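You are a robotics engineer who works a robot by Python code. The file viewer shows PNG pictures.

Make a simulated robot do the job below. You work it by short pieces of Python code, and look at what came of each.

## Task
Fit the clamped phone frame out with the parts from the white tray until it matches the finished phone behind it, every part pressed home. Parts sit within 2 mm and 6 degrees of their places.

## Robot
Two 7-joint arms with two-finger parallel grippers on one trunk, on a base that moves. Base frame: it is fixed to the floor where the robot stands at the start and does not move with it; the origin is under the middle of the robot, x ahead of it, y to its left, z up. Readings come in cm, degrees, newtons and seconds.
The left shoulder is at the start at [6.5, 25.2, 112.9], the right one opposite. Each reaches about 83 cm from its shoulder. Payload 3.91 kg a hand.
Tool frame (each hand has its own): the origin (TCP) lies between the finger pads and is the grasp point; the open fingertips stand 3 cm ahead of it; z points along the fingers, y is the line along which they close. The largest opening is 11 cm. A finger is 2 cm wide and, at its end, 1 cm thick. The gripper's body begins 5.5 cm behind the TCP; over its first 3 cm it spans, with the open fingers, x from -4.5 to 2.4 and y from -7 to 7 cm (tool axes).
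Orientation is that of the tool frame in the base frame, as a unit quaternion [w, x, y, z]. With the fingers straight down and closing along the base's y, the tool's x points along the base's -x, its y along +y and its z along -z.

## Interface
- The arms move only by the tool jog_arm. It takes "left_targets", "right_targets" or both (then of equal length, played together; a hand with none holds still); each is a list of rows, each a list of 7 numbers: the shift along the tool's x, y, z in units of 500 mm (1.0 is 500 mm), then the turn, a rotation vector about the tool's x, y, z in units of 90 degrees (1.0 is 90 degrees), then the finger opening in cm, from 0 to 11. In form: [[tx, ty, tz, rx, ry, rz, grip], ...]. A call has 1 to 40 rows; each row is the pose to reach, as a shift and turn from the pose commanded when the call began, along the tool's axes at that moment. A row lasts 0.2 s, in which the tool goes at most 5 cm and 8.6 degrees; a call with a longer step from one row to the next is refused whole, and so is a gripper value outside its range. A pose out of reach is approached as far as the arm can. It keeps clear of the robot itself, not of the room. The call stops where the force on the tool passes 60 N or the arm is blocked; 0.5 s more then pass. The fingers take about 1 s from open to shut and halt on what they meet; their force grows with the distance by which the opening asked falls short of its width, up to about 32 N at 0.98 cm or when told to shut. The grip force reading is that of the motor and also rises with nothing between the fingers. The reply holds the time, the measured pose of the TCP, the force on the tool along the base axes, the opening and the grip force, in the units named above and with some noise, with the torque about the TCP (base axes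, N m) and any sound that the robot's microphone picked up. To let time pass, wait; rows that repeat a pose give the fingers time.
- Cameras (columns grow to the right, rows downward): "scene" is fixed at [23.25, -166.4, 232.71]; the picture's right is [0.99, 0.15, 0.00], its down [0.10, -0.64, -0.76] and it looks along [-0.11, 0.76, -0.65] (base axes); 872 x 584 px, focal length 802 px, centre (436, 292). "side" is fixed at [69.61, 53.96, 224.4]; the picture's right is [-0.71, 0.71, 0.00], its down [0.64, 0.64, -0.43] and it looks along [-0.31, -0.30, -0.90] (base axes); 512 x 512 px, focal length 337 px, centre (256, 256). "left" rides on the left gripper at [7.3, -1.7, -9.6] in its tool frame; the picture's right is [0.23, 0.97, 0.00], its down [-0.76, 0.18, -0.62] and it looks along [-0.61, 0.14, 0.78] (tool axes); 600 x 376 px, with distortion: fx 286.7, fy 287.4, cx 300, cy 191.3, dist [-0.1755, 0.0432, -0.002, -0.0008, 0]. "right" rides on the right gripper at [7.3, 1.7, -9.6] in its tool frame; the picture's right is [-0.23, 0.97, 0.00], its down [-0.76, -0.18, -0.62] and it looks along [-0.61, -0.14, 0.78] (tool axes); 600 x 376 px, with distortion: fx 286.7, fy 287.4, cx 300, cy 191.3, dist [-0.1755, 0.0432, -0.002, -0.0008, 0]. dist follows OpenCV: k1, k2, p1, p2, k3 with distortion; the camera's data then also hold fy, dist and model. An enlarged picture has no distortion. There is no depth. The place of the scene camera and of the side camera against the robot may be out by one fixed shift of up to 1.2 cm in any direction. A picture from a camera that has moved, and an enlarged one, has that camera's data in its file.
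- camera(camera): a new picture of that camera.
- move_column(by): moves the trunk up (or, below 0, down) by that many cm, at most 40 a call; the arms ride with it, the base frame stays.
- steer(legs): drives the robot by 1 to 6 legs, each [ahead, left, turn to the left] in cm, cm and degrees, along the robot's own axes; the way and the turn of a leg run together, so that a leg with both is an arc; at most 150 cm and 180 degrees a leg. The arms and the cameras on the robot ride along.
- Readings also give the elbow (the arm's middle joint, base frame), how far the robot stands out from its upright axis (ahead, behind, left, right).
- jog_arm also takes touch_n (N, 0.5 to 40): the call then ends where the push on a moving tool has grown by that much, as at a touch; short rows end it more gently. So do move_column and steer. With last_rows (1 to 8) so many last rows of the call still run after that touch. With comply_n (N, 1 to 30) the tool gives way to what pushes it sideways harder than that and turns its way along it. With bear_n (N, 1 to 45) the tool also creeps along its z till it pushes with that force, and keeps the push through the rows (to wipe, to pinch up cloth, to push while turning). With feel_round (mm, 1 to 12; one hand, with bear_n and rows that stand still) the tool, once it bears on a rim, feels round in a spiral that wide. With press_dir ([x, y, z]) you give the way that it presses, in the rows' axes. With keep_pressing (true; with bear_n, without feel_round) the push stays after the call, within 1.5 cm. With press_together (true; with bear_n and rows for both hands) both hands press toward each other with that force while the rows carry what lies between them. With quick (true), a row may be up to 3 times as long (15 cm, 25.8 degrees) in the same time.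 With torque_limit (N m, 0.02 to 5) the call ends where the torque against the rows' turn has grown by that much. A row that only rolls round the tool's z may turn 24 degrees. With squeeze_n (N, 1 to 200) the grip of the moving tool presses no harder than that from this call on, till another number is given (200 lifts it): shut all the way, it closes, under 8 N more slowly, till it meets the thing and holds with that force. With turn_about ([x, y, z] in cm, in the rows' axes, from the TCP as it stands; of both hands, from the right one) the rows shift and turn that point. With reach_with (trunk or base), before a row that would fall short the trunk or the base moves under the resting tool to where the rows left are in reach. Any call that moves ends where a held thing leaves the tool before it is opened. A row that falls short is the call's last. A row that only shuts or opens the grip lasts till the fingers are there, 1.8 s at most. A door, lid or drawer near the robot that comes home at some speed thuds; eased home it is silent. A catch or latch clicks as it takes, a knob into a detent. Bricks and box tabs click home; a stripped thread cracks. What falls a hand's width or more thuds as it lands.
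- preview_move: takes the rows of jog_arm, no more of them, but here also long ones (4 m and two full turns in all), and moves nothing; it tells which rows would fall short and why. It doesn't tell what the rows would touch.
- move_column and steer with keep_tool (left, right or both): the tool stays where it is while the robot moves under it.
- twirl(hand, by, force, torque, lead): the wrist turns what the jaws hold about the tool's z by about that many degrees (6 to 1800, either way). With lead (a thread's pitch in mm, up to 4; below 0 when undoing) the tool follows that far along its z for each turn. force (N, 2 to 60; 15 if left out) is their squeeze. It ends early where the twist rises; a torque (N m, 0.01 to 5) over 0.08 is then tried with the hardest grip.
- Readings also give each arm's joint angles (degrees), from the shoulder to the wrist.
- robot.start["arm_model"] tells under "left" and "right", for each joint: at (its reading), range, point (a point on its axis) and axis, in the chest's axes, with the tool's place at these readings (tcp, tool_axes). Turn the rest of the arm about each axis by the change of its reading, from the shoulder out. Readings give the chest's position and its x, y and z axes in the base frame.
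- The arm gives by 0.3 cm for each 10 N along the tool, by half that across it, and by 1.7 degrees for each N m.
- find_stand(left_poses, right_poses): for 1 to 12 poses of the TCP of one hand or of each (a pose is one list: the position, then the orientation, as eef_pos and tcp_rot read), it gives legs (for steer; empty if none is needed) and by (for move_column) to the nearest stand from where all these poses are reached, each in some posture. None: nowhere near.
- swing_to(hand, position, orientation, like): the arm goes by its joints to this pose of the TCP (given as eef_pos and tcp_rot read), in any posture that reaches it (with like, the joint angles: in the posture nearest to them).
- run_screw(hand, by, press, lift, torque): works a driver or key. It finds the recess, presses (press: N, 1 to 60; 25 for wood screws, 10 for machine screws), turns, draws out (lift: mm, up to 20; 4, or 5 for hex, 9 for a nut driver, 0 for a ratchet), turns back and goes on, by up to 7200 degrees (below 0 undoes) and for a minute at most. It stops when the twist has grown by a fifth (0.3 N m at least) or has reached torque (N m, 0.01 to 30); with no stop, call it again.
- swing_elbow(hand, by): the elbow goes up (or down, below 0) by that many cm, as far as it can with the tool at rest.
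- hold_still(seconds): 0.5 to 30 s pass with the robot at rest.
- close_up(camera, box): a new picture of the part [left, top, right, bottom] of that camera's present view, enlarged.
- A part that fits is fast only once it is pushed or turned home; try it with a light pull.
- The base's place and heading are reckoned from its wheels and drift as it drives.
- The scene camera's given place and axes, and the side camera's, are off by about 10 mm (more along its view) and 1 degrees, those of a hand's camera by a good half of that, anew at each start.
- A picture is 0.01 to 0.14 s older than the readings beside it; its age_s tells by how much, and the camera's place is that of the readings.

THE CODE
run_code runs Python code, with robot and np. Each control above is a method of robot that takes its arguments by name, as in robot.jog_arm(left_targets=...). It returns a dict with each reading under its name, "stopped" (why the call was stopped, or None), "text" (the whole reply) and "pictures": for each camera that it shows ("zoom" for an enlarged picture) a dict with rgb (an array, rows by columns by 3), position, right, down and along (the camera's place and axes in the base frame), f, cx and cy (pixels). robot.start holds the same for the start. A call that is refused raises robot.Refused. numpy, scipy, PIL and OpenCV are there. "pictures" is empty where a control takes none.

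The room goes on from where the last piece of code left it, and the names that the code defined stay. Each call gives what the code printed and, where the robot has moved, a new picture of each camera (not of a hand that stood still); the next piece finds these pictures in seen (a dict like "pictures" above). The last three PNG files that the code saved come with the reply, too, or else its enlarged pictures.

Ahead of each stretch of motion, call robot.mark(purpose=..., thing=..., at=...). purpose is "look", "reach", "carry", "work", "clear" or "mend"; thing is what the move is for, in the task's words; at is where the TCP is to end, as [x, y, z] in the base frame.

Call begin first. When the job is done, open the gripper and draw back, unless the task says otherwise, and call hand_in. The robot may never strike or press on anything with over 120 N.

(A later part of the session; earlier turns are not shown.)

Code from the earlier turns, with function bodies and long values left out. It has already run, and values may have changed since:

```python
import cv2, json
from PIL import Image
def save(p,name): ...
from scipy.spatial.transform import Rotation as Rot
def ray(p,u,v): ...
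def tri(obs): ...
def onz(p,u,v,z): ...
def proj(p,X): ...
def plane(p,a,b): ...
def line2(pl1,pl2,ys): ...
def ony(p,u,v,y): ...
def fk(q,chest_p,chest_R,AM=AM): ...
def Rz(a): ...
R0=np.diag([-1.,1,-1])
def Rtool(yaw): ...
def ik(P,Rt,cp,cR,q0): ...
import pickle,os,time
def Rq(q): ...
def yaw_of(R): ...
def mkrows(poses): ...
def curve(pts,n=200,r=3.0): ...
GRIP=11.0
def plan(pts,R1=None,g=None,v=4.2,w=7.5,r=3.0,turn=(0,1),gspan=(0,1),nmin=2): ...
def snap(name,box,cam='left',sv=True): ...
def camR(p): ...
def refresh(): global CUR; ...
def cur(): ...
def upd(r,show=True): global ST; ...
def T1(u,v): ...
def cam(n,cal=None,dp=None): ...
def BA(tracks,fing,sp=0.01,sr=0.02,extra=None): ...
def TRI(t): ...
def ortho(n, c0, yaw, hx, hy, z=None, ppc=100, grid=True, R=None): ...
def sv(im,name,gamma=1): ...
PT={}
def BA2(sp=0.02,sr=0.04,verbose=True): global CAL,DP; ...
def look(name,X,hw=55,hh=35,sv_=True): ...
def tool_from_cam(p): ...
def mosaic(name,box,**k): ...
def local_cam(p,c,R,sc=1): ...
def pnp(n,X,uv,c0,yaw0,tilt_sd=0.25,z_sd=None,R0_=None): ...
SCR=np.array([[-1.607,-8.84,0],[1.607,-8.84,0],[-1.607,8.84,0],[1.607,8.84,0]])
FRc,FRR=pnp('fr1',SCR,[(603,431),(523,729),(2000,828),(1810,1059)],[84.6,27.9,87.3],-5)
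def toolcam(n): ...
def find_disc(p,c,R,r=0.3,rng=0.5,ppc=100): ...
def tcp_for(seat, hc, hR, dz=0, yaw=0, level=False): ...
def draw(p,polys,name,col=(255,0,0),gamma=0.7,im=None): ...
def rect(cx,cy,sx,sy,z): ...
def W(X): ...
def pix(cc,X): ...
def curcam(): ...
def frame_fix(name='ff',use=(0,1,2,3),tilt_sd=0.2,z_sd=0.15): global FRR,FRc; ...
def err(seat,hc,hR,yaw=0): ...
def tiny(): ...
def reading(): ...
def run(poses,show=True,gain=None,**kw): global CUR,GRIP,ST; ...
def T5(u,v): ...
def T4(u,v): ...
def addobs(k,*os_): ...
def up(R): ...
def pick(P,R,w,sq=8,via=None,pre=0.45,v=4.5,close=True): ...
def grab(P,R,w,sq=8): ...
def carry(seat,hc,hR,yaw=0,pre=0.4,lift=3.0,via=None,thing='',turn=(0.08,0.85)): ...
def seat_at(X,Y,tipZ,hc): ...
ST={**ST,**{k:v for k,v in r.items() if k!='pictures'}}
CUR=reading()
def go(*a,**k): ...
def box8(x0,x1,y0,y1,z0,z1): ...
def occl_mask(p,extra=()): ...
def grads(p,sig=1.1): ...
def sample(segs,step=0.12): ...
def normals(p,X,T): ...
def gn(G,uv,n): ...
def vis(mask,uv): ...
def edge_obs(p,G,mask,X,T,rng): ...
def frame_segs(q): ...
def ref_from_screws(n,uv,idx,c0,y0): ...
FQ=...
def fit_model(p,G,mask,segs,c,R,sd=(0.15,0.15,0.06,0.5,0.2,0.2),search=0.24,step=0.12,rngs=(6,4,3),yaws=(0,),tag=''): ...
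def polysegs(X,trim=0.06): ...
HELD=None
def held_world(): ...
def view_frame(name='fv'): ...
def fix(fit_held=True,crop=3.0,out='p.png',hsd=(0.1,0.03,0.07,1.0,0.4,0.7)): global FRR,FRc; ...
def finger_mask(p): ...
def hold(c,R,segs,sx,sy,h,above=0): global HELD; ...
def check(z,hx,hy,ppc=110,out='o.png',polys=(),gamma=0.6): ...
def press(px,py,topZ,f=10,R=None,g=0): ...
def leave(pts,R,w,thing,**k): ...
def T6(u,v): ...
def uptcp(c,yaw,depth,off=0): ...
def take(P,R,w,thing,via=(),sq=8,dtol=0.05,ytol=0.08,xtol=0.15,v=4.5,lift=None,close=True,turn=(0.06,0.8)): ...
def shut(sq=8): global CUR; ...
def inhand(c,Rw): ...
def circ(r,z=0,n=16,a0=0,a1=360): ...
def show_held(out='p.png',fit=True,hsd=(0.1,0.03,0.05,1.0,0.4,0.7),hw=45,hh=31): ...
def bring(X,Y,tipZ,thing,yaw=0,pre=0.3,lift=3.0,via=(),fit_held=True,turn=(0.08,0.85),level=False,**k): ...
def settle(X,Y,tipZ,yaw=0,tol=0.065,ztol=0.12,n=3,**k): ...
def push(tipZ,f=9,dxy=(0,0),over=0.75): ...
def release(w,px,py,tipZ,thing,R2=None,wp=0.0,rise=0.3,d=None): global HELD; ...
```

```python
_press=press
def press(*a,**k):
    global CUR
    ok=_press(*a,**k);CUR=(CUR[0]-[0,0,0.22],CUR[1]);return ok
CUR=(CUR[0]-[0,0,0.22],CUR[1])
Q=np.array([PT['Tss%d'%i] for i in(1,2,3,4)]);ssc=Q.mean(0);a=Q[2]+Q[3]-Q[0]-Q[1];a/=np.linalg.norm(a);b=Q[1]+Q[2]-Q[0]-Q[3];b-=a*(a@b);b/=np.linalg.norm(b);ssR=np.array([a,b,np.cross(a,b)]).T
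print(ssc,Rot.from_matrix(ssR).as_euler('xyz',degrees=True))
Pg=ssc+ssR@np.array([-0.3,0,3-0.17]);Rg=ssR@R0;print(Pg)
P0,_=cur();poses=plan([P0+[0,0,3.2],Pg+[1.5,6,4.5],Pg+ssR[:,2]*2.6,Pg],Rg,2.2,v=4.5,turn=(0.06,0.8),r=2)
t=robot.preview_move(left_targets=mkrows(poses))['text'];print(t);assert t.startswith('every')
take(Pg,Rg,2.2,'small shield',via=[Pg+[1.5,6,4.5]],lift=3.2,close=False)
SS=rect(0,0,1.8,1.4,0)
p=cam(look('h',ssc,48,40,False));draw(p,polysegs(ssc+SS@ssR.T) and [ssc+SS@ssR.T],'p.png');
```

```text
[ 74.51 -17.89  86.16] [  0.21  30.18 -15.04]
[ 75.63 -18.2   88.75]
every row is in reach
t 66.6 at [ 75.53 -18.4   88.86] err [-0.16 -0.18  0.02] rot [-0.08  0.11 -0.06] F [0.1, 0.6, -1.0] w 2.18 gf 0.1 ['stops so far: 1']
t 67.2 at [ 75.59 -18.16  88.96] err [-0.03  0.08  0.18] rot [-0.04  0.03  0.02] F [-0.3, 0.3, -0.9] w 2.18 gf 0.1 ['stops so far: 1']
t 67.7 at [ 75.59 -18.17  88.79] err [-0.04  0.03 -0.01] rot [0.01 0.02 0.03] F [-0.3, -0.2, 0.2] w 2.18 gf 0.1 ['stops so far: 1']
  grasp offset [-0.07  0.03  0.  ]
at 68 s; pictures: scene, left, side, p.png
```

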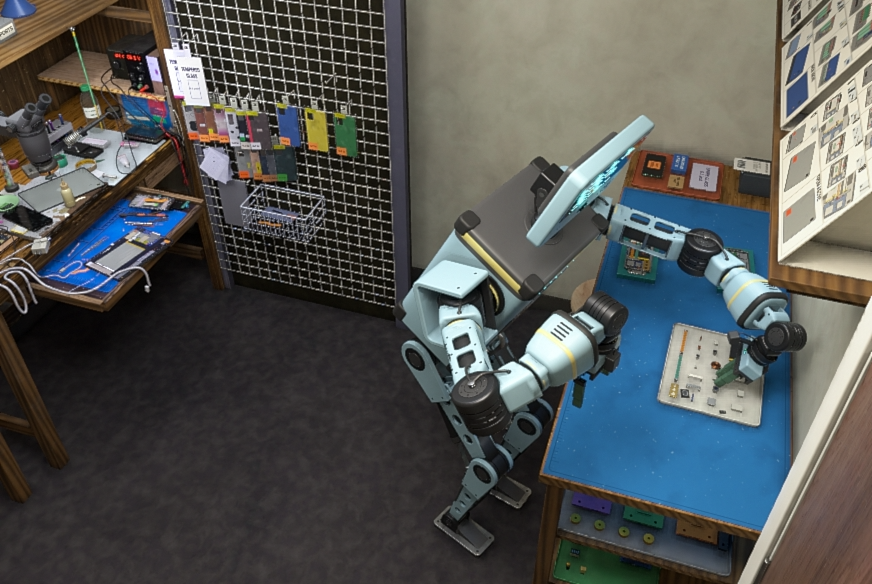

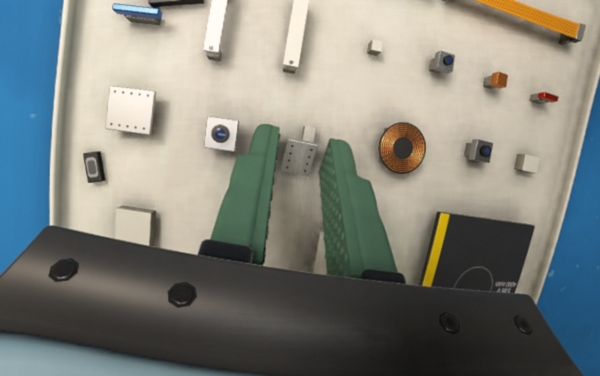

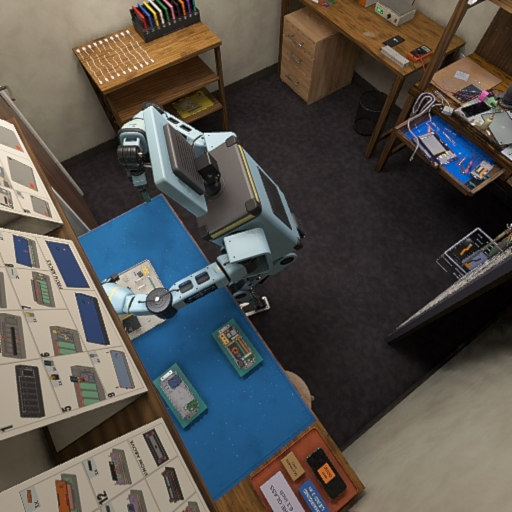

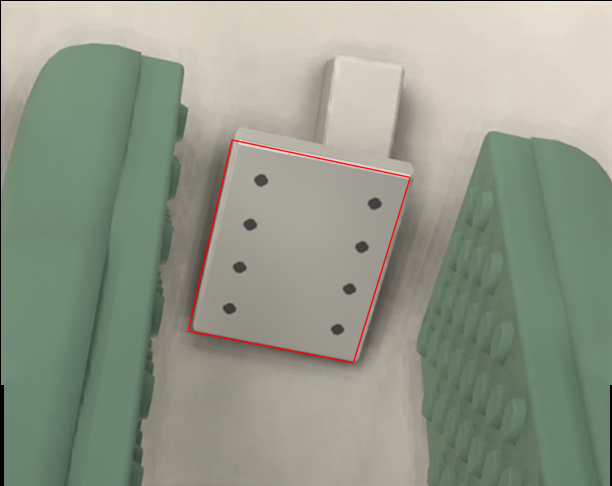

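```python
def hold(c,R,segs,sx,sy,h,above=0,**k):
    global HELD
    HELD=dict(c=np.array(c,float),c0=np.array(c,float),R=R,R0=R,segs=segs,box=box8(-sx/2-.15,sx/2+.15,-sy/2-.1,sy/2+.1,-h-.1,above+.1),**k)
_fit=fit_model
def fit_model(p,G,mask,segs,c,R,**k):
    if k.get('tag')=='held':
        c,R=HELD['c0'],HELD['R0'];k['sd']=HELD.get('sd',(0.12,0.03,0.025,1.0,0.3,0.5))
    return _fit(p,G,mask,segs,c,R,**k)
shut(8)
hold(*inhand(ssc,None),polysegs(rect(0,0,1.8,1.38,0)),1.8,1.4,0.28);print(HELD['c'])
assert 1.2<ST['left_width']<1.5
bring(0.0,-5.42,0.15,'small shield',yaw=-90,pre=0.2,crop=2.4)
```

```text
t 68.9 at [ 75.59 -18.17  88.79] err [ 0. -0.  0.] rot [ 0.02  0.   -0.01] F [-0.5, -0.3, 0.3] w 1.32 gf 8.7 ['stops so far: 1']
[ 0.37  0.   -2.83]
t 73.0 at [84.49 23.01 90.6 ] err [ 0.11  0.21 -0.13] rot [0.08 0.05 0.12] F [-0.1, -0.8, 0.4] w 1.32 gf 8.7 ['stops so far: 1']
frame shift [-0.12  0.03 -0.02  0.26  0.24 -0.02] sd [0.005, 0.015, 0.012, 0.082] n 207/704 med 0.5px
held shift [-0.    0.   -0.01 -0.47  0.02  0.36] sd [0.016, 0.012, 0.024, 0.724] n 43/116 med 1.4px
  in hand [ 0.37  0.   -2.84] [ 0.01  0.36 -0.47]
part-seat (frame axes) [0.13 0.22 0.14] yaw -0.56 tip Z 0.29
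at 73 s; pictures: scene, left, side, p.png
```

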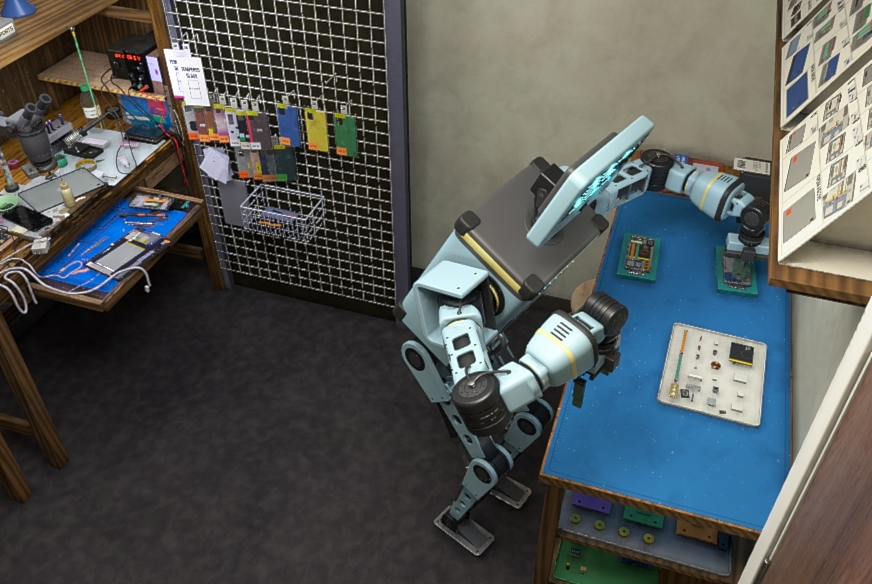

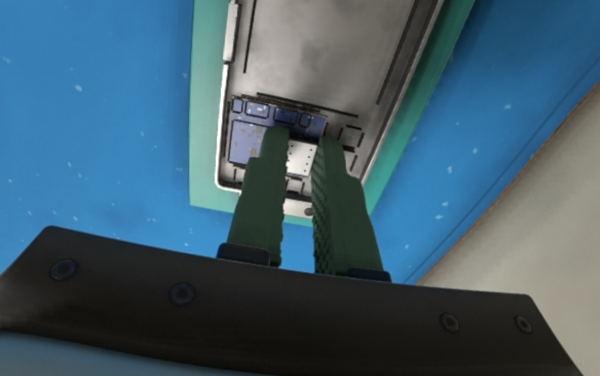

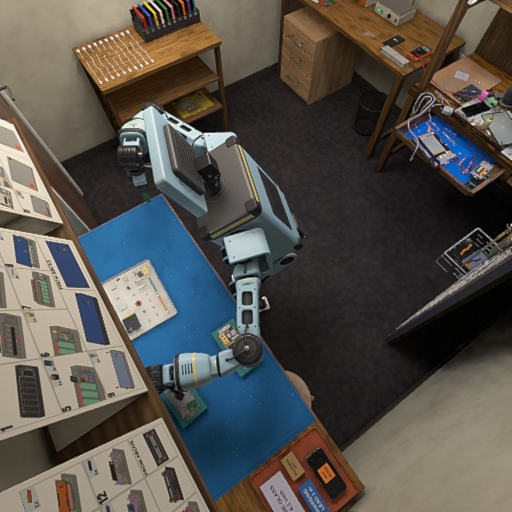

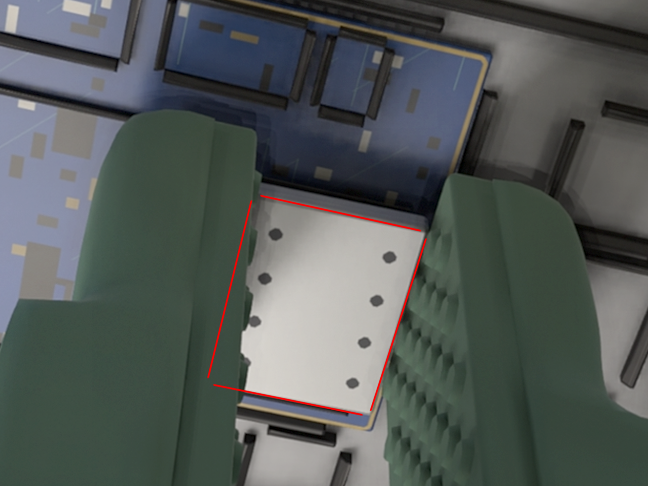

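```python
def ortho_png(p,z,hx,hy,ppc=110,out='o.png',polys=(),gamma=0.6):
    im=ortho(p,FRc,0,hx,hy,z=z,R=FRR,ppc=ppc);im=(255*(im/255.)**gamma).astype(np.uint8)
    for X in polys: cv2.polylines(im,[((np.array(X)[:,[1,0]]-[hy[0],hx[0]])*ppc*16).astype(np.int32)],True,(255,0,0),1,cv2.LINE_AA,4)
    Image.fromarray(im).save(out)
ortho_png(cam('fv'),-0.08,(-3.8,1.6),(-7,-2.4),ppc=140,polys=[rect(-1.205,-4.815,4.37,3.59,0)])
```

```text
at 73 s; pictures: o.png
```

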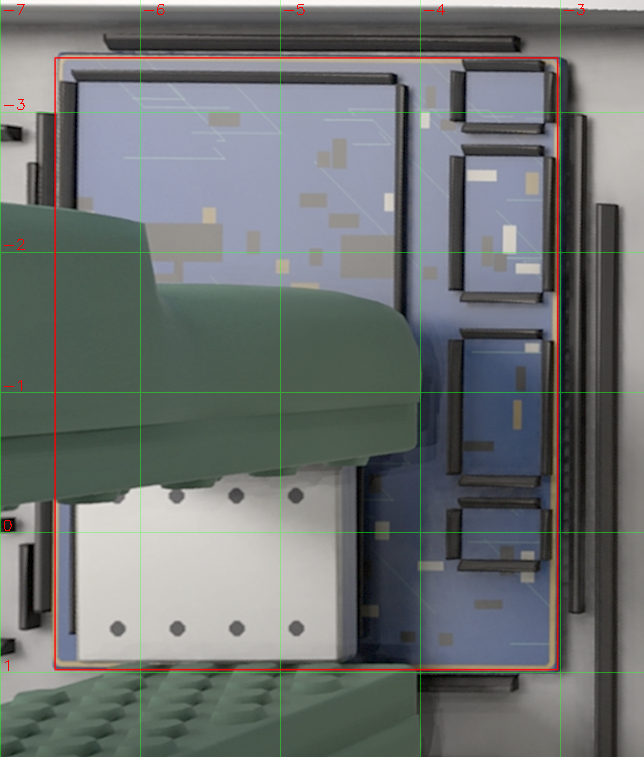

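```python
def let_go(w,thing):
    global HELD
    P,R=cur();robot.mark(purpose='clear',thing=thing,at=list(P));HELD=None
    return run([(P,R,w)],squeeze_n=200,gain=0.5)
def rise_press(px,py,topZ,thing,f=10,R2=None,clear=None,g=0.0):
    global CUR
    P,R=cur();R2=R if R2 is None else R2;w=GRIP;P2=W([px,py,topZ])-3*R2[:,2]
    robot.mark(purpose='work',thing=thing,at=list(P2))
    h=(max(topZ+0.4,0.65) if clear is None else clear)-topZ;zu=max(P2[2]+h,P[2]);h=zu-P2[2]
    Pu=np.r_[P[:2],zu];Pv=np.r_[P2[:2],zu];rv=Rot.from_matrix(R.T@R2).as_rotvec()
    n=max(1,int(np.ceil(np.degrees(np.linalg.norm(rv))/7.5)),int(np.ceil(np.linalg.norm(Pv-Pu)/0.5)))
    poses=([(Pu,R,w)] if zu-P[2]>0.03 else [])+[(Pu+(Pv-Pu)*i/n,R@Rot.from_rotvec(rv*i/n).as_matrix(),g) for i in range(1,n+1)]
    if w-g>1.5: poses=poses[:-1]+[(Pv,R2,max(g+0.4,min(w,1.0))),(Pv,R2,g)]
    zs=[z for z in(1.2,0.7,0.35,0.12) if z<h-0.1]+[-0.03-0.13*i for i in range(8)]
    r=run(poses+[(P2+[0,0,z],R2,g) for z in zs],touch_n=f)
    P,R=cur();ok='snap' in r['text'];print('  tip at',FRR.T@(P+3*R[:,2]-FRc),'SNAP' if ok else 'no snap');CUR=(CUR[0]-[0,0,0.22],CUR[1]);return ok
ok=settle(0.0,-5.42,0.15,yaw=-90,crop=2.4);print(ok);assert ok
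let_go(1.8,'small shield')
check(0.2,(-2,2),(-7.5,-3.5),ppc=120,polys=[rect(0,-5.42,1.38,1.8,0)]);
```

```text
part-seat (frame axes) [0.13 0.22 0.14] yaw -0.56 tip Z 0.29
t 73.5 at [84.46 22.68 90.59] err [ 0.09 -0.15  0.13] rot [ 0.07 -0.03 -0.49] F [0.4, 0.1, 0.7] w 1.32 gf 8.6 ['stops so far: 1']
frame shift [-0.06 -0.03  0.06  0.13  0.01 -0.02] sd [0.006, 0.016, 0.014, 0.093] n 214/704 med 0.4px
part-seat (frame axes) [ 0.07 -0.04  0.03] yaw -0.92 tip Z 0.18
t 74.2 at [84.37 22.7  90.48] err [-0.04 -0.01 -0.11] rot [-0.06  0.04  0.22] F [0.5, 0.2, 0.0] w 1.32 gf 9.1 ['stops so far: 1']
frame shift [-0.06  0.01 -0.03  0.25  0.19 -0.01] sd [0.006, 0.015, 0.014, 0.089] n 220/704 med 0.5px
part-seat (frame axes) [-0.02 -0.08  0.03] yaw -0.22 tip Z 0.18
t 74.7 at [84.44 22.74 90.47] err [ 0.05 -0.01 -0.01] rot [-0.03 -0.02 -0.02] F [-0.4, 0.7, -0.5] w 1.32 gf 8.3 ['stops so far: 1']
frame shift [-0.03 -0.01 -0.03  0.2   0.19 -0.01] sd [0.006, 0.015, 0.014, 0.089] n 219/704 med 0.5px
part-seat (frame axes) [ 0.01 -0.02  0.03] yaw -0.19 tip Z 0.18
True
t 75.3 at [84.45 22.68 90.46] err [ 0.01 -0.06 -0.01] rot [-0.08  0.01  0.15] F [-0.8, -0.5, 0.0] w 1.83 gf 0.0 ['stops so far: 1']
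frame shift [-0.03 -0.05 -0.04  0.26  0.17 -0.01] sd [0.006, 0.015, 0.014, 0.09] n 237/704 med 0.6px
at 75 s; pictures: scene, left, side, o.png
```

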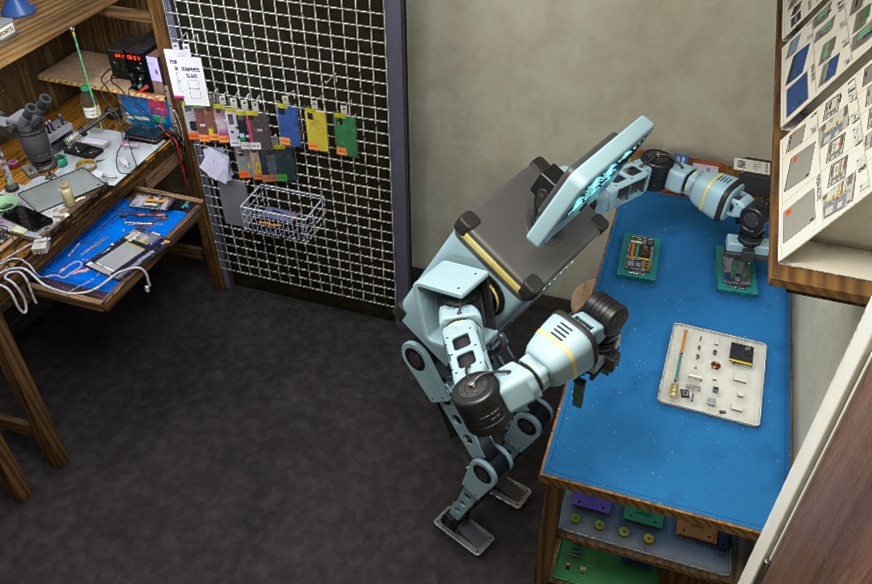

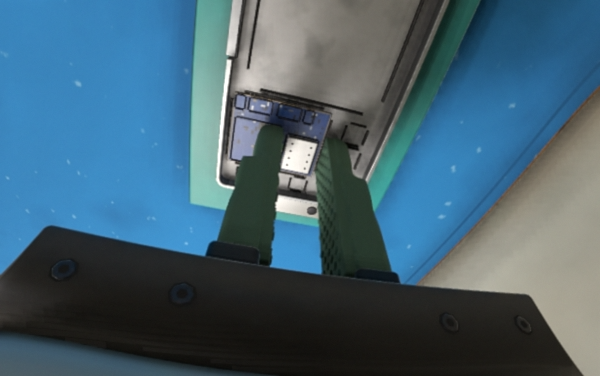

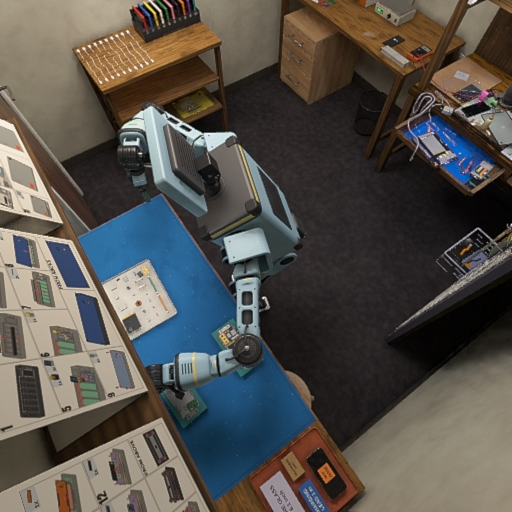

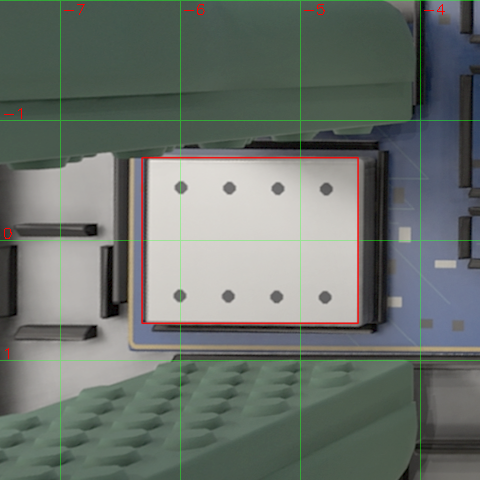

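```python
ok=rise_press(0,-5.42,0.2,'small shield');assert ok
c=np.mean([PT['TshL_d%d'%i] for i in(1,5,6,10)],0)
take(*uptcp(c,-12.7,0.18),3.0,'large shield',lift=3.2,via=[c+[1,6,6.5]],dtol=0.06,ytol=0.12)
hold(*inhand(c,None),polysegs(rect(0,0,1.98,2.2,0)),2.0,2.2,0.28);print(HELD['c'])
assert 2.0<ST['left_width']<2.3
bring(-2.165,-5.325,0.15,'large shield',pre=0.2,crop=2.4)
```

```text
t 78.4 at [84.47 22.35 90.54] err [0.07 0.01 0.99] rot [ 0.08 -0.05 -0.1 ] F [1.0, 0.3, 3.9] w 0.0 gf 22.8 ['heard: snap', 'stops so far: 1', 'stopped in row 11 (left hand): the force on the tool changed']
  tip at [ 0.08 -5.4   0.25] SNAP
t 82.4 at [ 71.56 -25.74  89.69] err [-0.1  -0.15  0.34] rot [0.04 0.24 0.2 ] F [-0.1, 0.7, 0.0] w 2.99 gf 0.0 ['stops so far: 1']
t 83.0 at [ 71.67 -25.54  89.27] err [ 0.04  0.07 -0.07] rot [-0.11 -0.06 -0.03] F [-0.5, 0.3, -0.1] w 2.99 gf 0.1 ['stops so far: 1']
  grasp offset [0.01 0.04 0.02]
t 84.2 at [ 71.68 -25.53  89.26] err [ 0.01  0.01 -0.01] rot [ 0.06 -0.01 -0.  ] F [-0.6, 0.3, 0.2] w 2.14 gf 8.6 ['stops so far: 1']
[ 0.    0.   -2.83]
t 87.8 at [82.32 22.51 90.65] err [ 0.07 -0.12  0.01] rot [ 0.22  0.21 -0.41] F [-0.5, -0.8, -0.3] w 2.16 gf 8.4 ['stops so far: 1']
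frame shift [ 0.03 -0.05  0.01  0.03  0.04 -0.03] sd [0.006, 0.004, 0.01, 0.041] n 370/704 med 0.7px
held shift [ 0.06  0.    0.02  0.47 -0.02 -0.84] sd [0.015, 0.03, 0.024, 0.511] n 79/156 med 1.5px
  in hand [ 0.06  0.   -2.81] [-0.02 -0.84  0.47]
part-seat (frame axes) [ 0.08 -0.12  0.15] yaw 0.28 tip Z 0.30
at 88 s; pictures: scene, left, side, p.png
```

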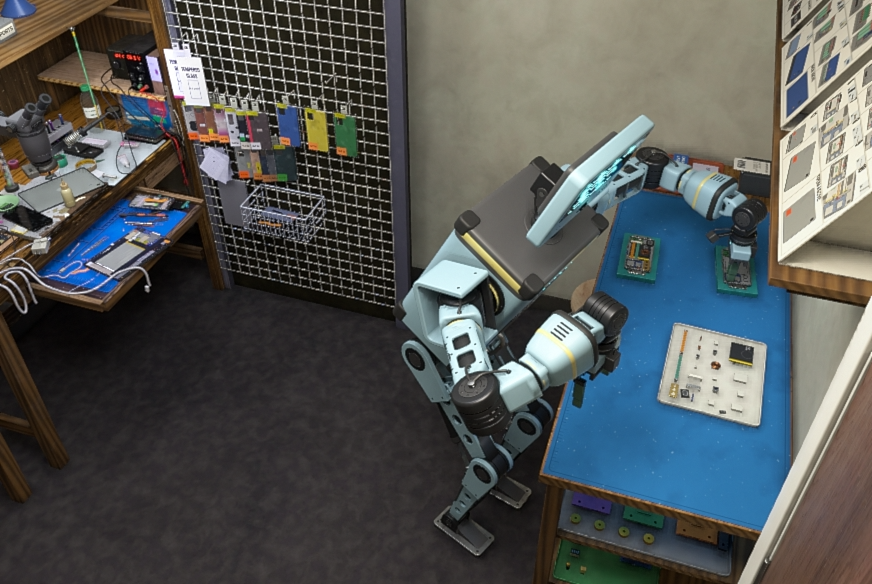

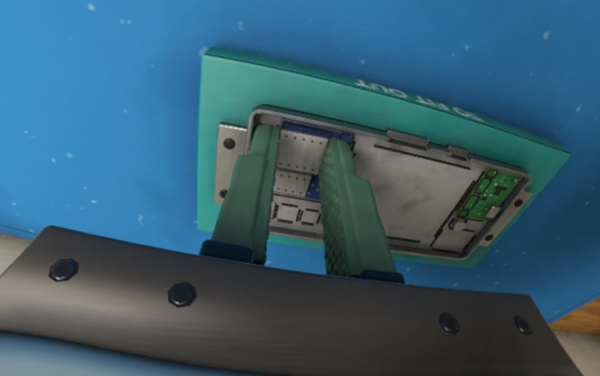

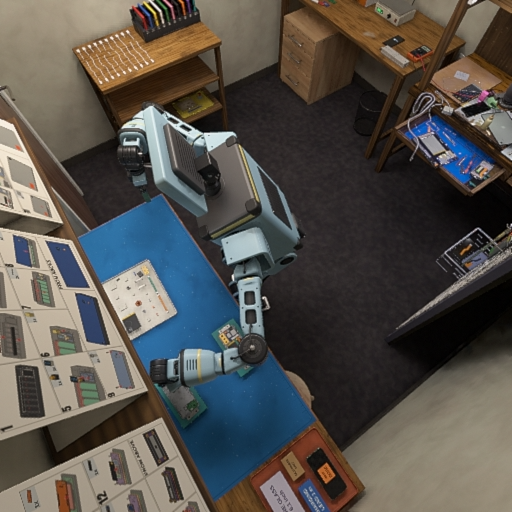

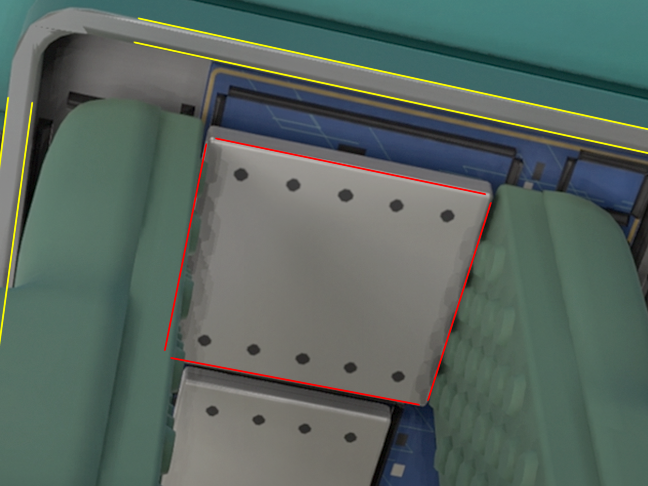

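```python
_rp=rise_press
def rise_press(*a,**k):
    global CUR
    ok=_rp(*a,**k);CUR=(CUR[0]+[0,0,0.14],CUR[1]);return ok
ok=settle(-2.165,-5.325,0.15,tol=0.08,crop=2.4);print(ok);assert ok
let_go(2.65,'large shield')
check(0.2,(-3.8,0),(-7.3,-3.3),ppc=110,polys=[rect(-2.165,-5.325,1.98,2.2,0)]);
```

```text
part-seat (frame axes) [ 0.08 -0.12  0.15] yaw 0.28 tip Z 0.30
t 88.3 at [82.23 22.59 90.56] err [-0.03 -0.03  0.05] rot [-0.04 -0.09  0.02] F [-0.1, 0.4, -0.4] w 2.16 gf 8.4 ['stops so far: 1']
frame shift [-0.09 -0.17  0.02  0.09 -0.02  0.1 ] sd [0.007, 0.005, 0.01, 0.042] n 354/704 med 0.5px
part-seat (frame axes) [0.1  0.08 0.03] yaw 0.23 tip Z 0.18
t 88.6 at [82.23 22.59 90.56] err [ 0.07  0.05 -0.01] rot [-0.    0.05  0.  ] F [-0.9, 0.1, -1.0] w 2.16 gf 8.6 ['stops so far: 1']
frame shift [-0.09 -0.17  0.02  0.08 -0.01  0.09] sd [0.007, 0.005, 0.01, 0.042] n 355/704 med 0.5px
part-seat (frame axes) [0.09 0.09 0.03] yaw 0.24 tip Z 0.18
t 88.9 at [82.23 22.6  90.56] err [ 0.07  0.06 -0.  ] rot [0.   0.   0.01] F [0.9, -0.5, -0.6] w 2.16 gf 8.3 ['stops so far: 1']
frame shift [-0.09 -0.15  0.03  0.01 -0.14  0.18] sd [0.007, 0.007, 0.01, 0.045] n 354/704 med 0.6px
part-seat (frame axes) [0.1  0.07 0.01] yaw 0.32 tip Z 0.16
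False
Traceback (most recent call last):
  File "code65", line 6, in <module>
    ok=settle(-2.165,-5.325,0.15,tol=0.08,crop=2.4);print(ok);assert ok
                                                                     ^^
AssertionError
at 89 s; pictures: scene, side, p.png
```

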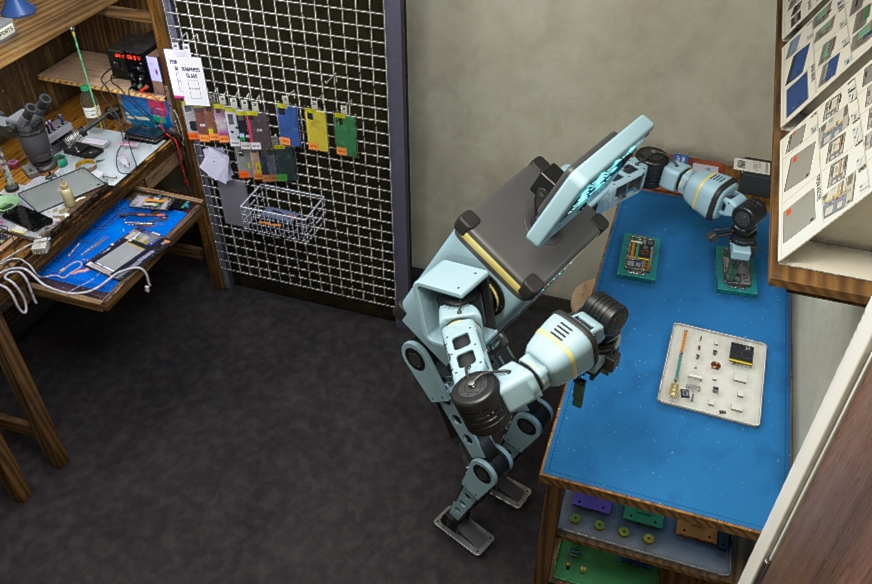

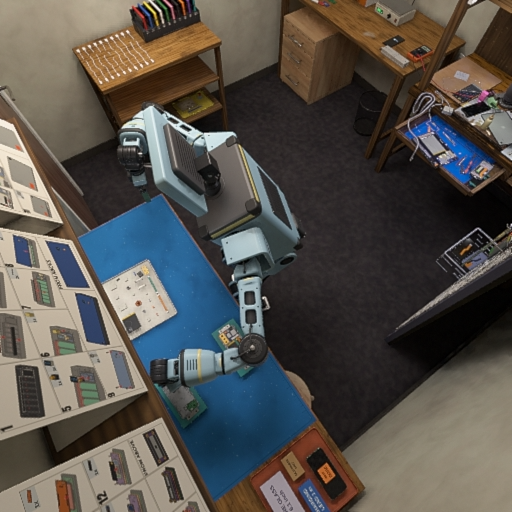

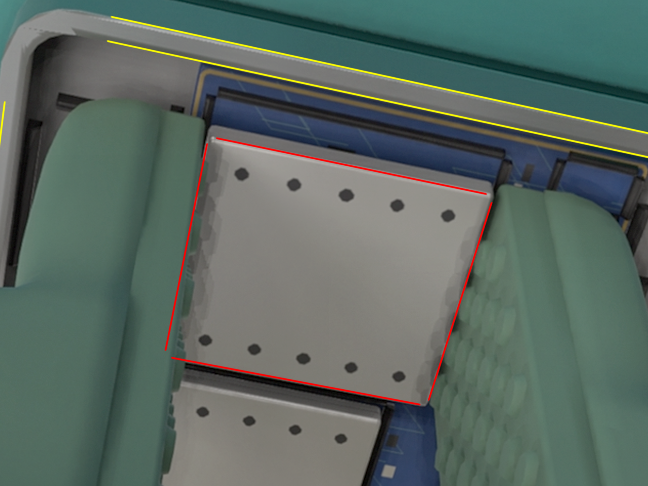

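```python
def wait(s=0.5):
    global ST,CUR
    r=robot.hold_still(seconds=s);ST={**ST,**{k:v for k,v in r.items() if k!='pictures'}};CUR=reading();print('t',ST['t'],CUR[0],ST['left_wrist_force'])
wait(0.5);fix(False,crop=2.4);err(seat_at(-2.165,-5.325,0.15,HELD['c']),HELD['c'],HELD['R']);tiny();os.remove('p.png')
```

```text
t 89.4 [82.23 22.6  90.56] [-0.7, -0.1, 0.4]
frame shift [-0.09 -0.17  0.02  0.08 -0.    0.1 ] sd [0.007, 0.005, 0.01, 0.042] n 356/704 med 0.5px
part-seat (frame axes) [0.09 0.09 0.04] yaw 0.25 tip Z 0.19
at 89 s; pictures: scene, side, n.png
```

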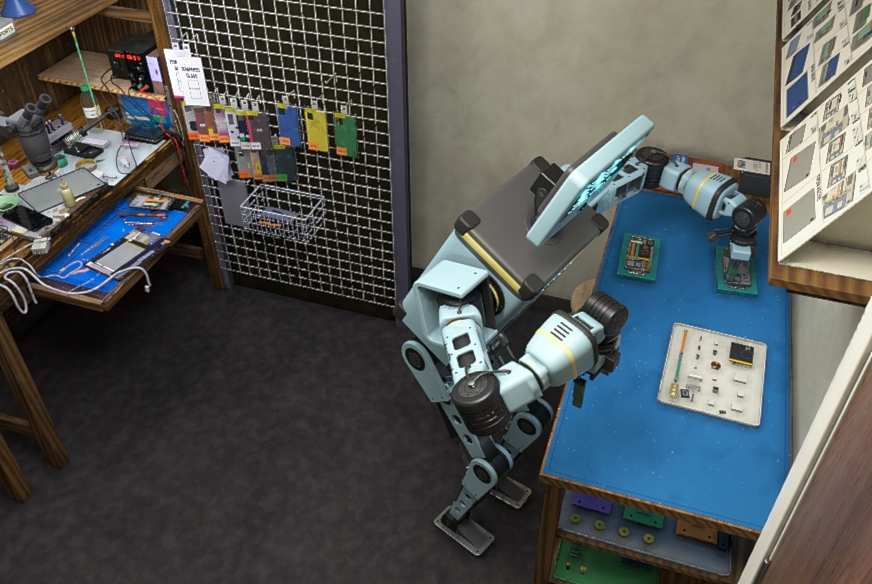

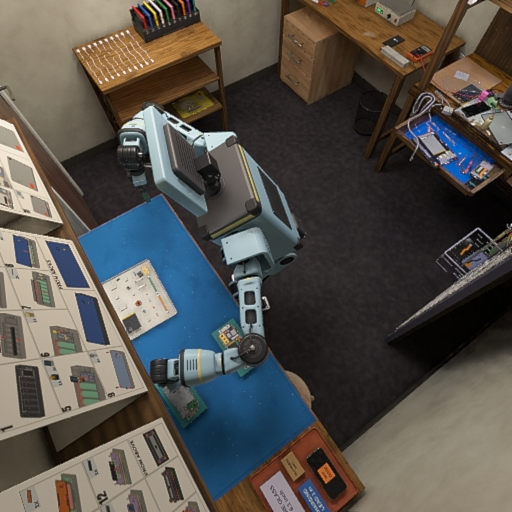

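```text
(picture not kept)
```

```python
P,R=cur();run([(P+[-0.035,-0.04,0],R,GRIP)]);fix(False,crop=2.4);e=err(seat_at(-2.165,-5.325,0.15,HELD['c']),HELD['c'],HELD['R'])
assert np.abs(e[:2]).max()<0.085
let_go(2.65,'large shield')
check(0.2,(-3.8,0),(-7.3,-3.3),ppc=110,polys=[rect(-2.165,-5.325,1.98,2.2,0)]);
```

```text
t 89.8 at [82.12 22.6  90.52] err [-0.07  0.04 -0.04] rot [ 0.07  0.02 -0.02] F [-0.1, -0.2, 0.6] w 2.16 gf 9.2 ['stops so far: 1']
frame shift [-0.06  0.03  0.01  0.07  0.09  0.01] sd [0.007, 0.005, 0.012, 0.047] n 342/704 med 0.5px
part-seat (frame axes) [-0.03 -0.12  0.02] yaw 0.24 tip Z 0.17
Traceback (most recent call last):
  File "code67", line 3, in <module>
    assert np.abs(e[:2]).max()<0.085
           ^^^^^^^^^^^^^^^^^^^^^^^^^
AssertionError
at 90 s; pictures: scene, side, p.png
```

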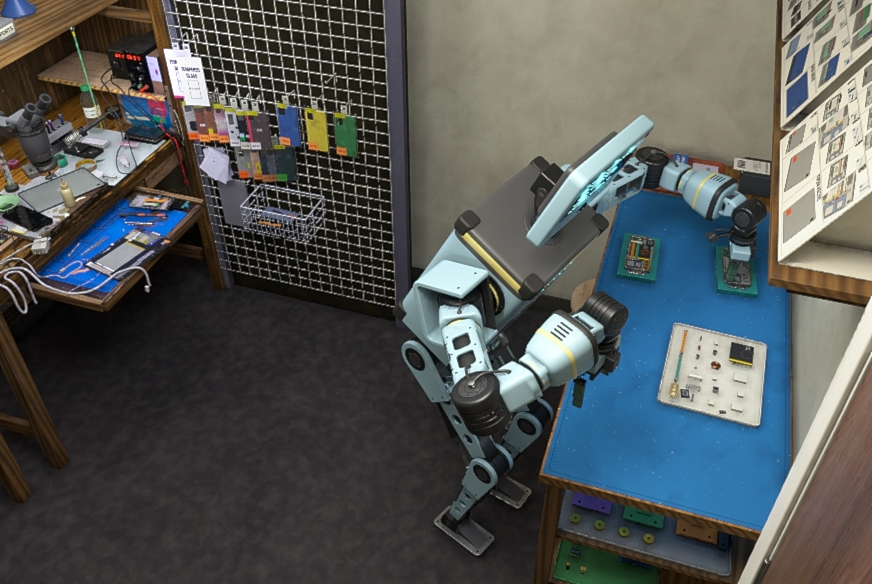

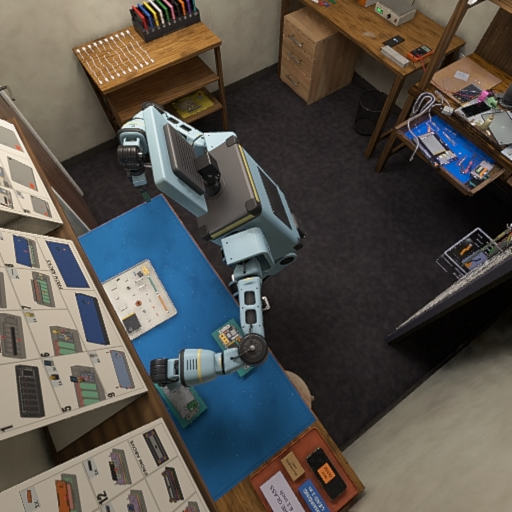

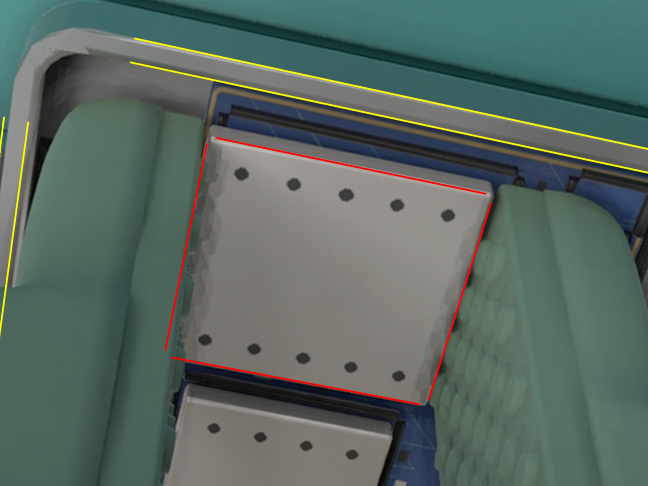

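```python
P,R=cur();run([(P+FRR@np.array([0.05,0.11,0]),R,GRIP)]);fix(False,crop=2.4);e=err(seat_at(-2.165,-5.325,0.15,HELD['c']),HELD['c'],HELD['R'])
if np.abs(e[:2]).max()<0.125:
    let_go(2.65,'large shield')
    check(0.2,(-3.8,0),(-7.3,-3.3),ppc=110,polys=[rect(-2.165,-5.325,1.98,2.2,0)]);
```

```text
t 90.3 at [82.14 22.51 90.51] err [-0.04 -0.2  -0.01] rot [-0.05 -0.04  0.04] F [-0.2, 0.7, 0.6] w 2.16 gf 8.4 ['stops so far: 1']
frame shift [-0.03 -0.16 -0.    0.13  0.05 -0.01] sd [0.006, 0.005, 0.012, 0.046] n 342/704 med 0.5px
part-seat (frame axes) [-0.05 -0.02  0.02] yaw 0.22 tip Z 0.17
t 90.9 at [82.19 22.66 90.53] err [0.04 0.15 0.02] rot [-0.44 -0.1  -0.03] F [-0.1, 0.1, 0.1] w 2.68 gf 0.0 ['stops so far: 1']
frame shift [-0.04 -0.06  0.04  0.01  0.16 -0.05] sd [0.007, 0.005, 0.013, 0.051] n 319/704 med 0.5px
at 91 s; pictures: scene, left, side, o.png
```

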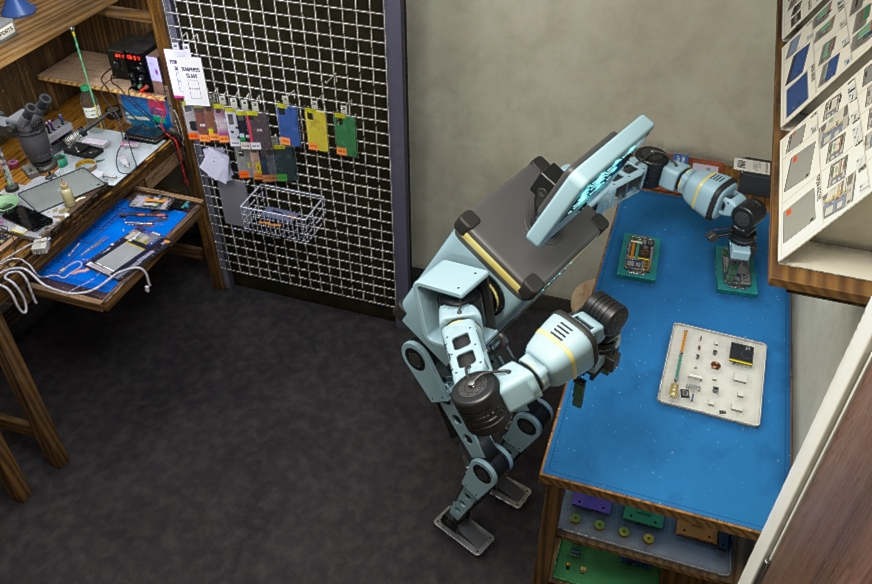

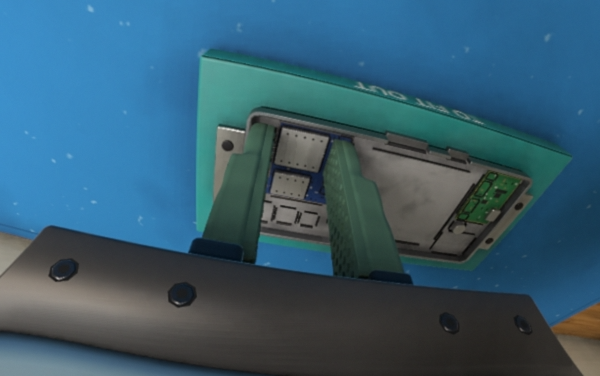

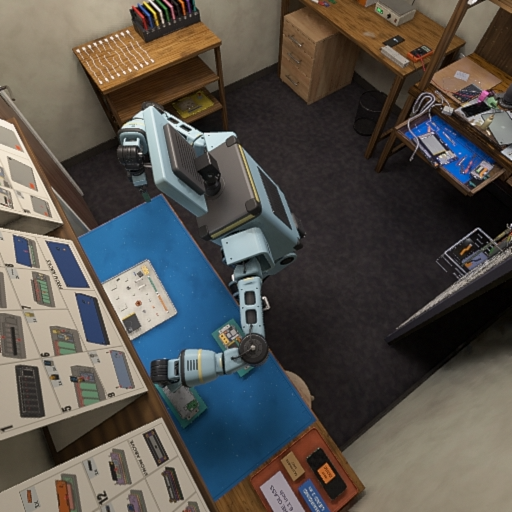

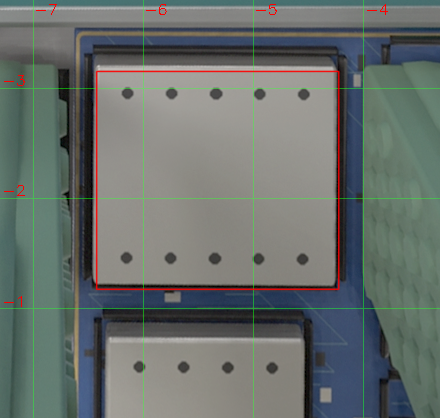

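```python
def settle(X,Y,tipZ,yaw=0,tol=0.09,ztol=0.13,n=3,**k):
    seat=seat_at(X,Y,tipZ,HELD['c']);dc=np.zeros(3);bs=[];last=None
    for i in range(n+1):
        e=err(seat,HELD['c'],HELD['R'],yaw);P,R=cur()
        dy=np.degrees(np.arctan2(*(FRR.T@up(R)@HELD['R'])[[1,0],0]))-yaw;dy=(dy+180)%360-180
        if np.abs(e[:2]).max()<tol and e[2]<ztol and abs(dy)<HELD.get('ytol',1.5): return True
        if i==n: return False
        stuck=last is not None and np.linalg.norm(e-last)<0.03;last=e
        if not stuck: bs.append(e-dc)
        wts=np.array([0.5]+[1]*(len(bs)-1));d=-np.average(bs,0,wts)-dc
        if stuck: d=-0.3*e*[1,1,0]
        if i and abs(d[2])<0.08: d[2]=0
        dc=dc+d;d=FRR@d
        R1=Rz(-dy*.8)@R if abs(dy)>0.5*HELD.get('ytol',1.5) else R
        d=d+(up(R)-up(R1))@HELD['c']
        run(([(P+d*[1,1,0.5],R1,GRIP)] if abs(d[2])>0.2 else [])+[(P+d,R1,GRIP)]);fix(False,**k)
ok=rise_press(-2.1,-5.33,0.2,'large shield');assert ok
c=(PT['Tbc2']+PT['Tbc4'])/2;print(c)
take(*uptcp(c,-12.7,0.19),2.2,'large camera',lift=3.2,via=[c+[1,6,6.5]],dtol=0.07,ytol=0.12)
hold(*inhand(c,None),polysegs(rect(0,0,1.36,1.36,0)),1.4,1.4,0.5,0.3);print(HELD['c'])
assert 1.2<ST['left_width']<1.45
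bring(2.35,-6.73,0.42,'large camera',pre=0.2,crop=2.2)
```

```text
t 94.0 at [82.33 22.73 90.54] err [0.04 0.1  0.9 ] rot [-0.17 -0.06  0.03] F [-0.1, 0.5, 3.2] w 0.0 gf 22.4 ['heard: snap', 'stops so far: 1', 'stopped in row 11 (left hand): the force on the tool changed']
  tip at [-2.07 -5.23  0.16] SNAP
[ 73.12 -21.38  86.65]
t 97.3 at [ 73.15 -21.43  89.35] err [ 0.03 -0.05 -0.21] rot [ 0.53 -0.1   0.39] F [-0.2, -0.2, -0.5] w 2.19 gf 0.1 ['stops so far: 1']
t 97.8 at [ 73.15 -21.41  89.49] err [ 0.03 -0.02  0.05] rot [-0.09  0.05 -0.  ] F [0.5, -0.4, 0.2] w 2.19 gf 0.1 ['stops so far: 1']
  grasp offset [ 0.04 -0.02  0.03]
t 99.0 at [ 73.16 -21.39  89.49] err [0.   0.02 0.  ] rot [ 0.   -0.    0.01] F [0.4, 0.4, 0.0] w 1.33 gf 9.1 ['stops so far: 1']
[-0.04  0.   -2.84]
t 102.3 at [86.81 20.84 90.73] err [ 0.19  0.03 -0.26] rot [-0.05  0.08 -0.13] F [-0.2, -0.4, -0.3] w 1.33 gf 8.3 ['stops so far: 1']
frame shift [-0.1  -0.17  0.   -0.03  0.07  0.11] sd [0.002, 0.004, 0.009, 0.02] n 365/704 med 1.1px
held shift [-0.01 -0.    0.    0.53 -0.02 -0.07] sd [0.014, 0.03, 0.024, 0.623] n 44/96 med 0.2px
  in hand [-0.05 -0.   -2.84] [-0.03 -0.07  0.53]
part-seat (frame axes) [ 0.22  0.16 -0.03] yaw 0.45 tip Z 0.39
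at 102 s; pictures: scene, left, side, p.png
```

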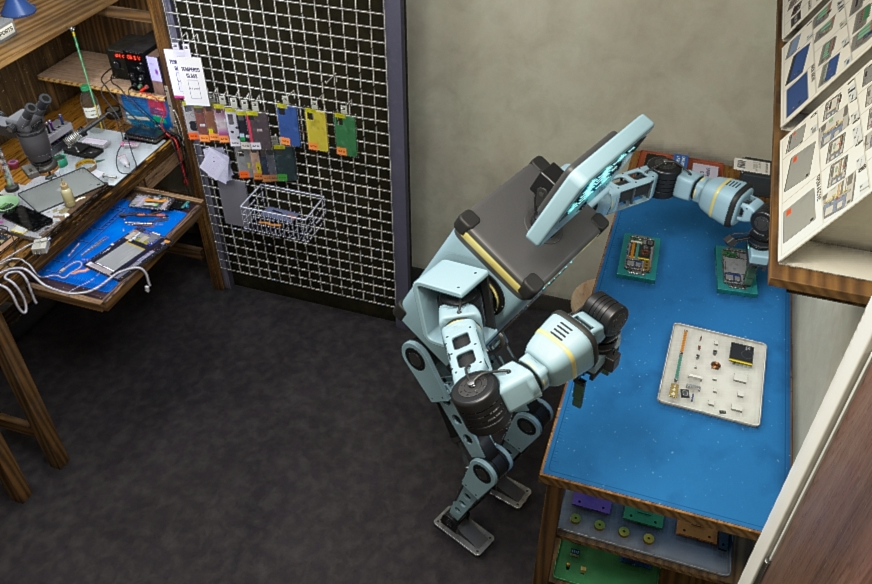

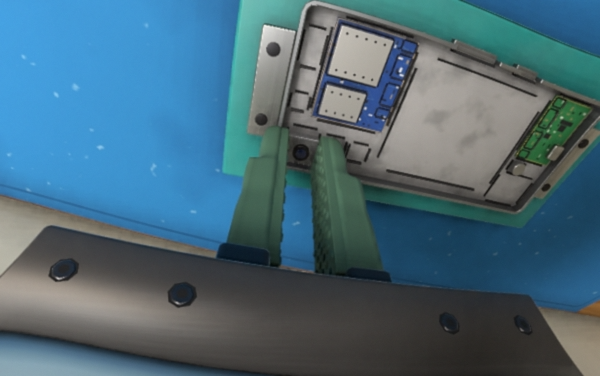

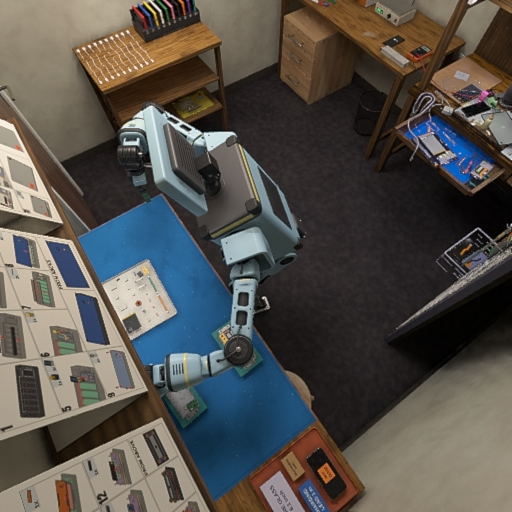

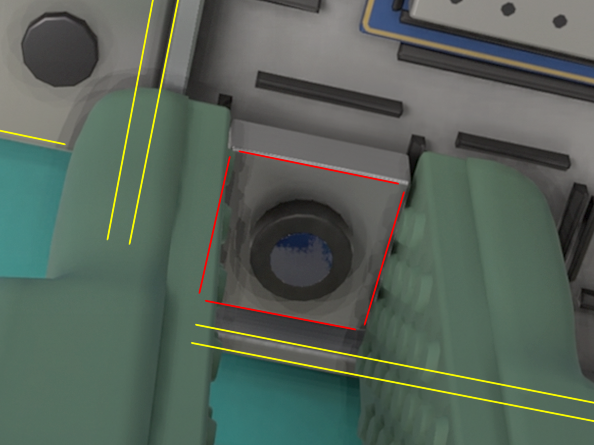

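```python
_fs=frame_segs
def frame_segs(q):
    S_=_fs(q)
    for c in SCR: S_+=[(a+c,b+c) for a,b in circ(0.303,0,12)]
    return S_
def fit_frame(p,G,mask,c0,R0_):
    # start from the screws where they show, else from the reading
    ds=[]
    for X in SCR:
        Xw=c0+R0_@X;uv=proj(p,Xw+np.array([a for a,b in circ(0.36)]))
        if (uv.min()<0) or uv[:,0].max()>=mask.shape[1] or uv[:,1].max()>=mask.shape[0] or vis(mask,uv).mean()<0.9: continue
        w,q,rr,sd=find_disc(p,Xw,R0_,rng=0.3)
        if q>0.7 and 0.27<rr<0.335 and sd<0.05: ds.append((onz(p,*w,Xw[2])-Xw,1/np.linalg.norm(Xw-p['position'])**4))
    d=np.average([a for a,b in ds],0,[b for a,b in ds]) if ds else np.zeros(3)
    c,R=_fit(p,G,mask,frame_segs(FQ),c0+d,R0_,sd=(0.1,0.1,0.06,0.3,0.15,0.15),search=0.06 if ds else 0.1,tag='frame(%d screws, d %s)'%(len(ds),d[:2].round(2)))
    return c,R
def fit_model(p,G,mask,segs,c,R,**k):
    if k.get('tag')=='frame': return fit_frame(p,G,mask,c,R)
    if k.get('tag')=='held':
        c,R=HELD['c0'],HELD['R0'];k['sd']=HELD.get('sd',(0.12,0.03,0.025,1.0,0.3,0.5))
    return _fit(p,G,mask,segs,c,R,**k)
FR0=(np.array([84.87,27.79,87.35]),Rz(-5.32))
fix(True,crop=2.6);err(seat_at(2.35,-6.73,0.42,HELD['c']),HELD['c'],HELD['R']);print(FRc)
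```

```text
frame(3 screws, d [ 0.02 -0.01]) shift [-0.    0.03 -0.02  0.17  0.29  0.07] sd [0.002, 0.002, 0.005, 0.015] n 483/800 med 1.0px
held shift [-0.01 -0.    0.    0.51 -0.02 -0.11] sd [0.014, 0.03, 0.024, 0.622] n 44/96 med 0.3px
  in hand [-0.04 -0.   -2.84] [-0.02 -0.11  0.51]
part-seat (frame axes) [ 0.14 -0.04  0.02] yaw 0.15 tip Z 0.44
[84.89 27.81 87.33]
at 102 s; pictures: p.png
```

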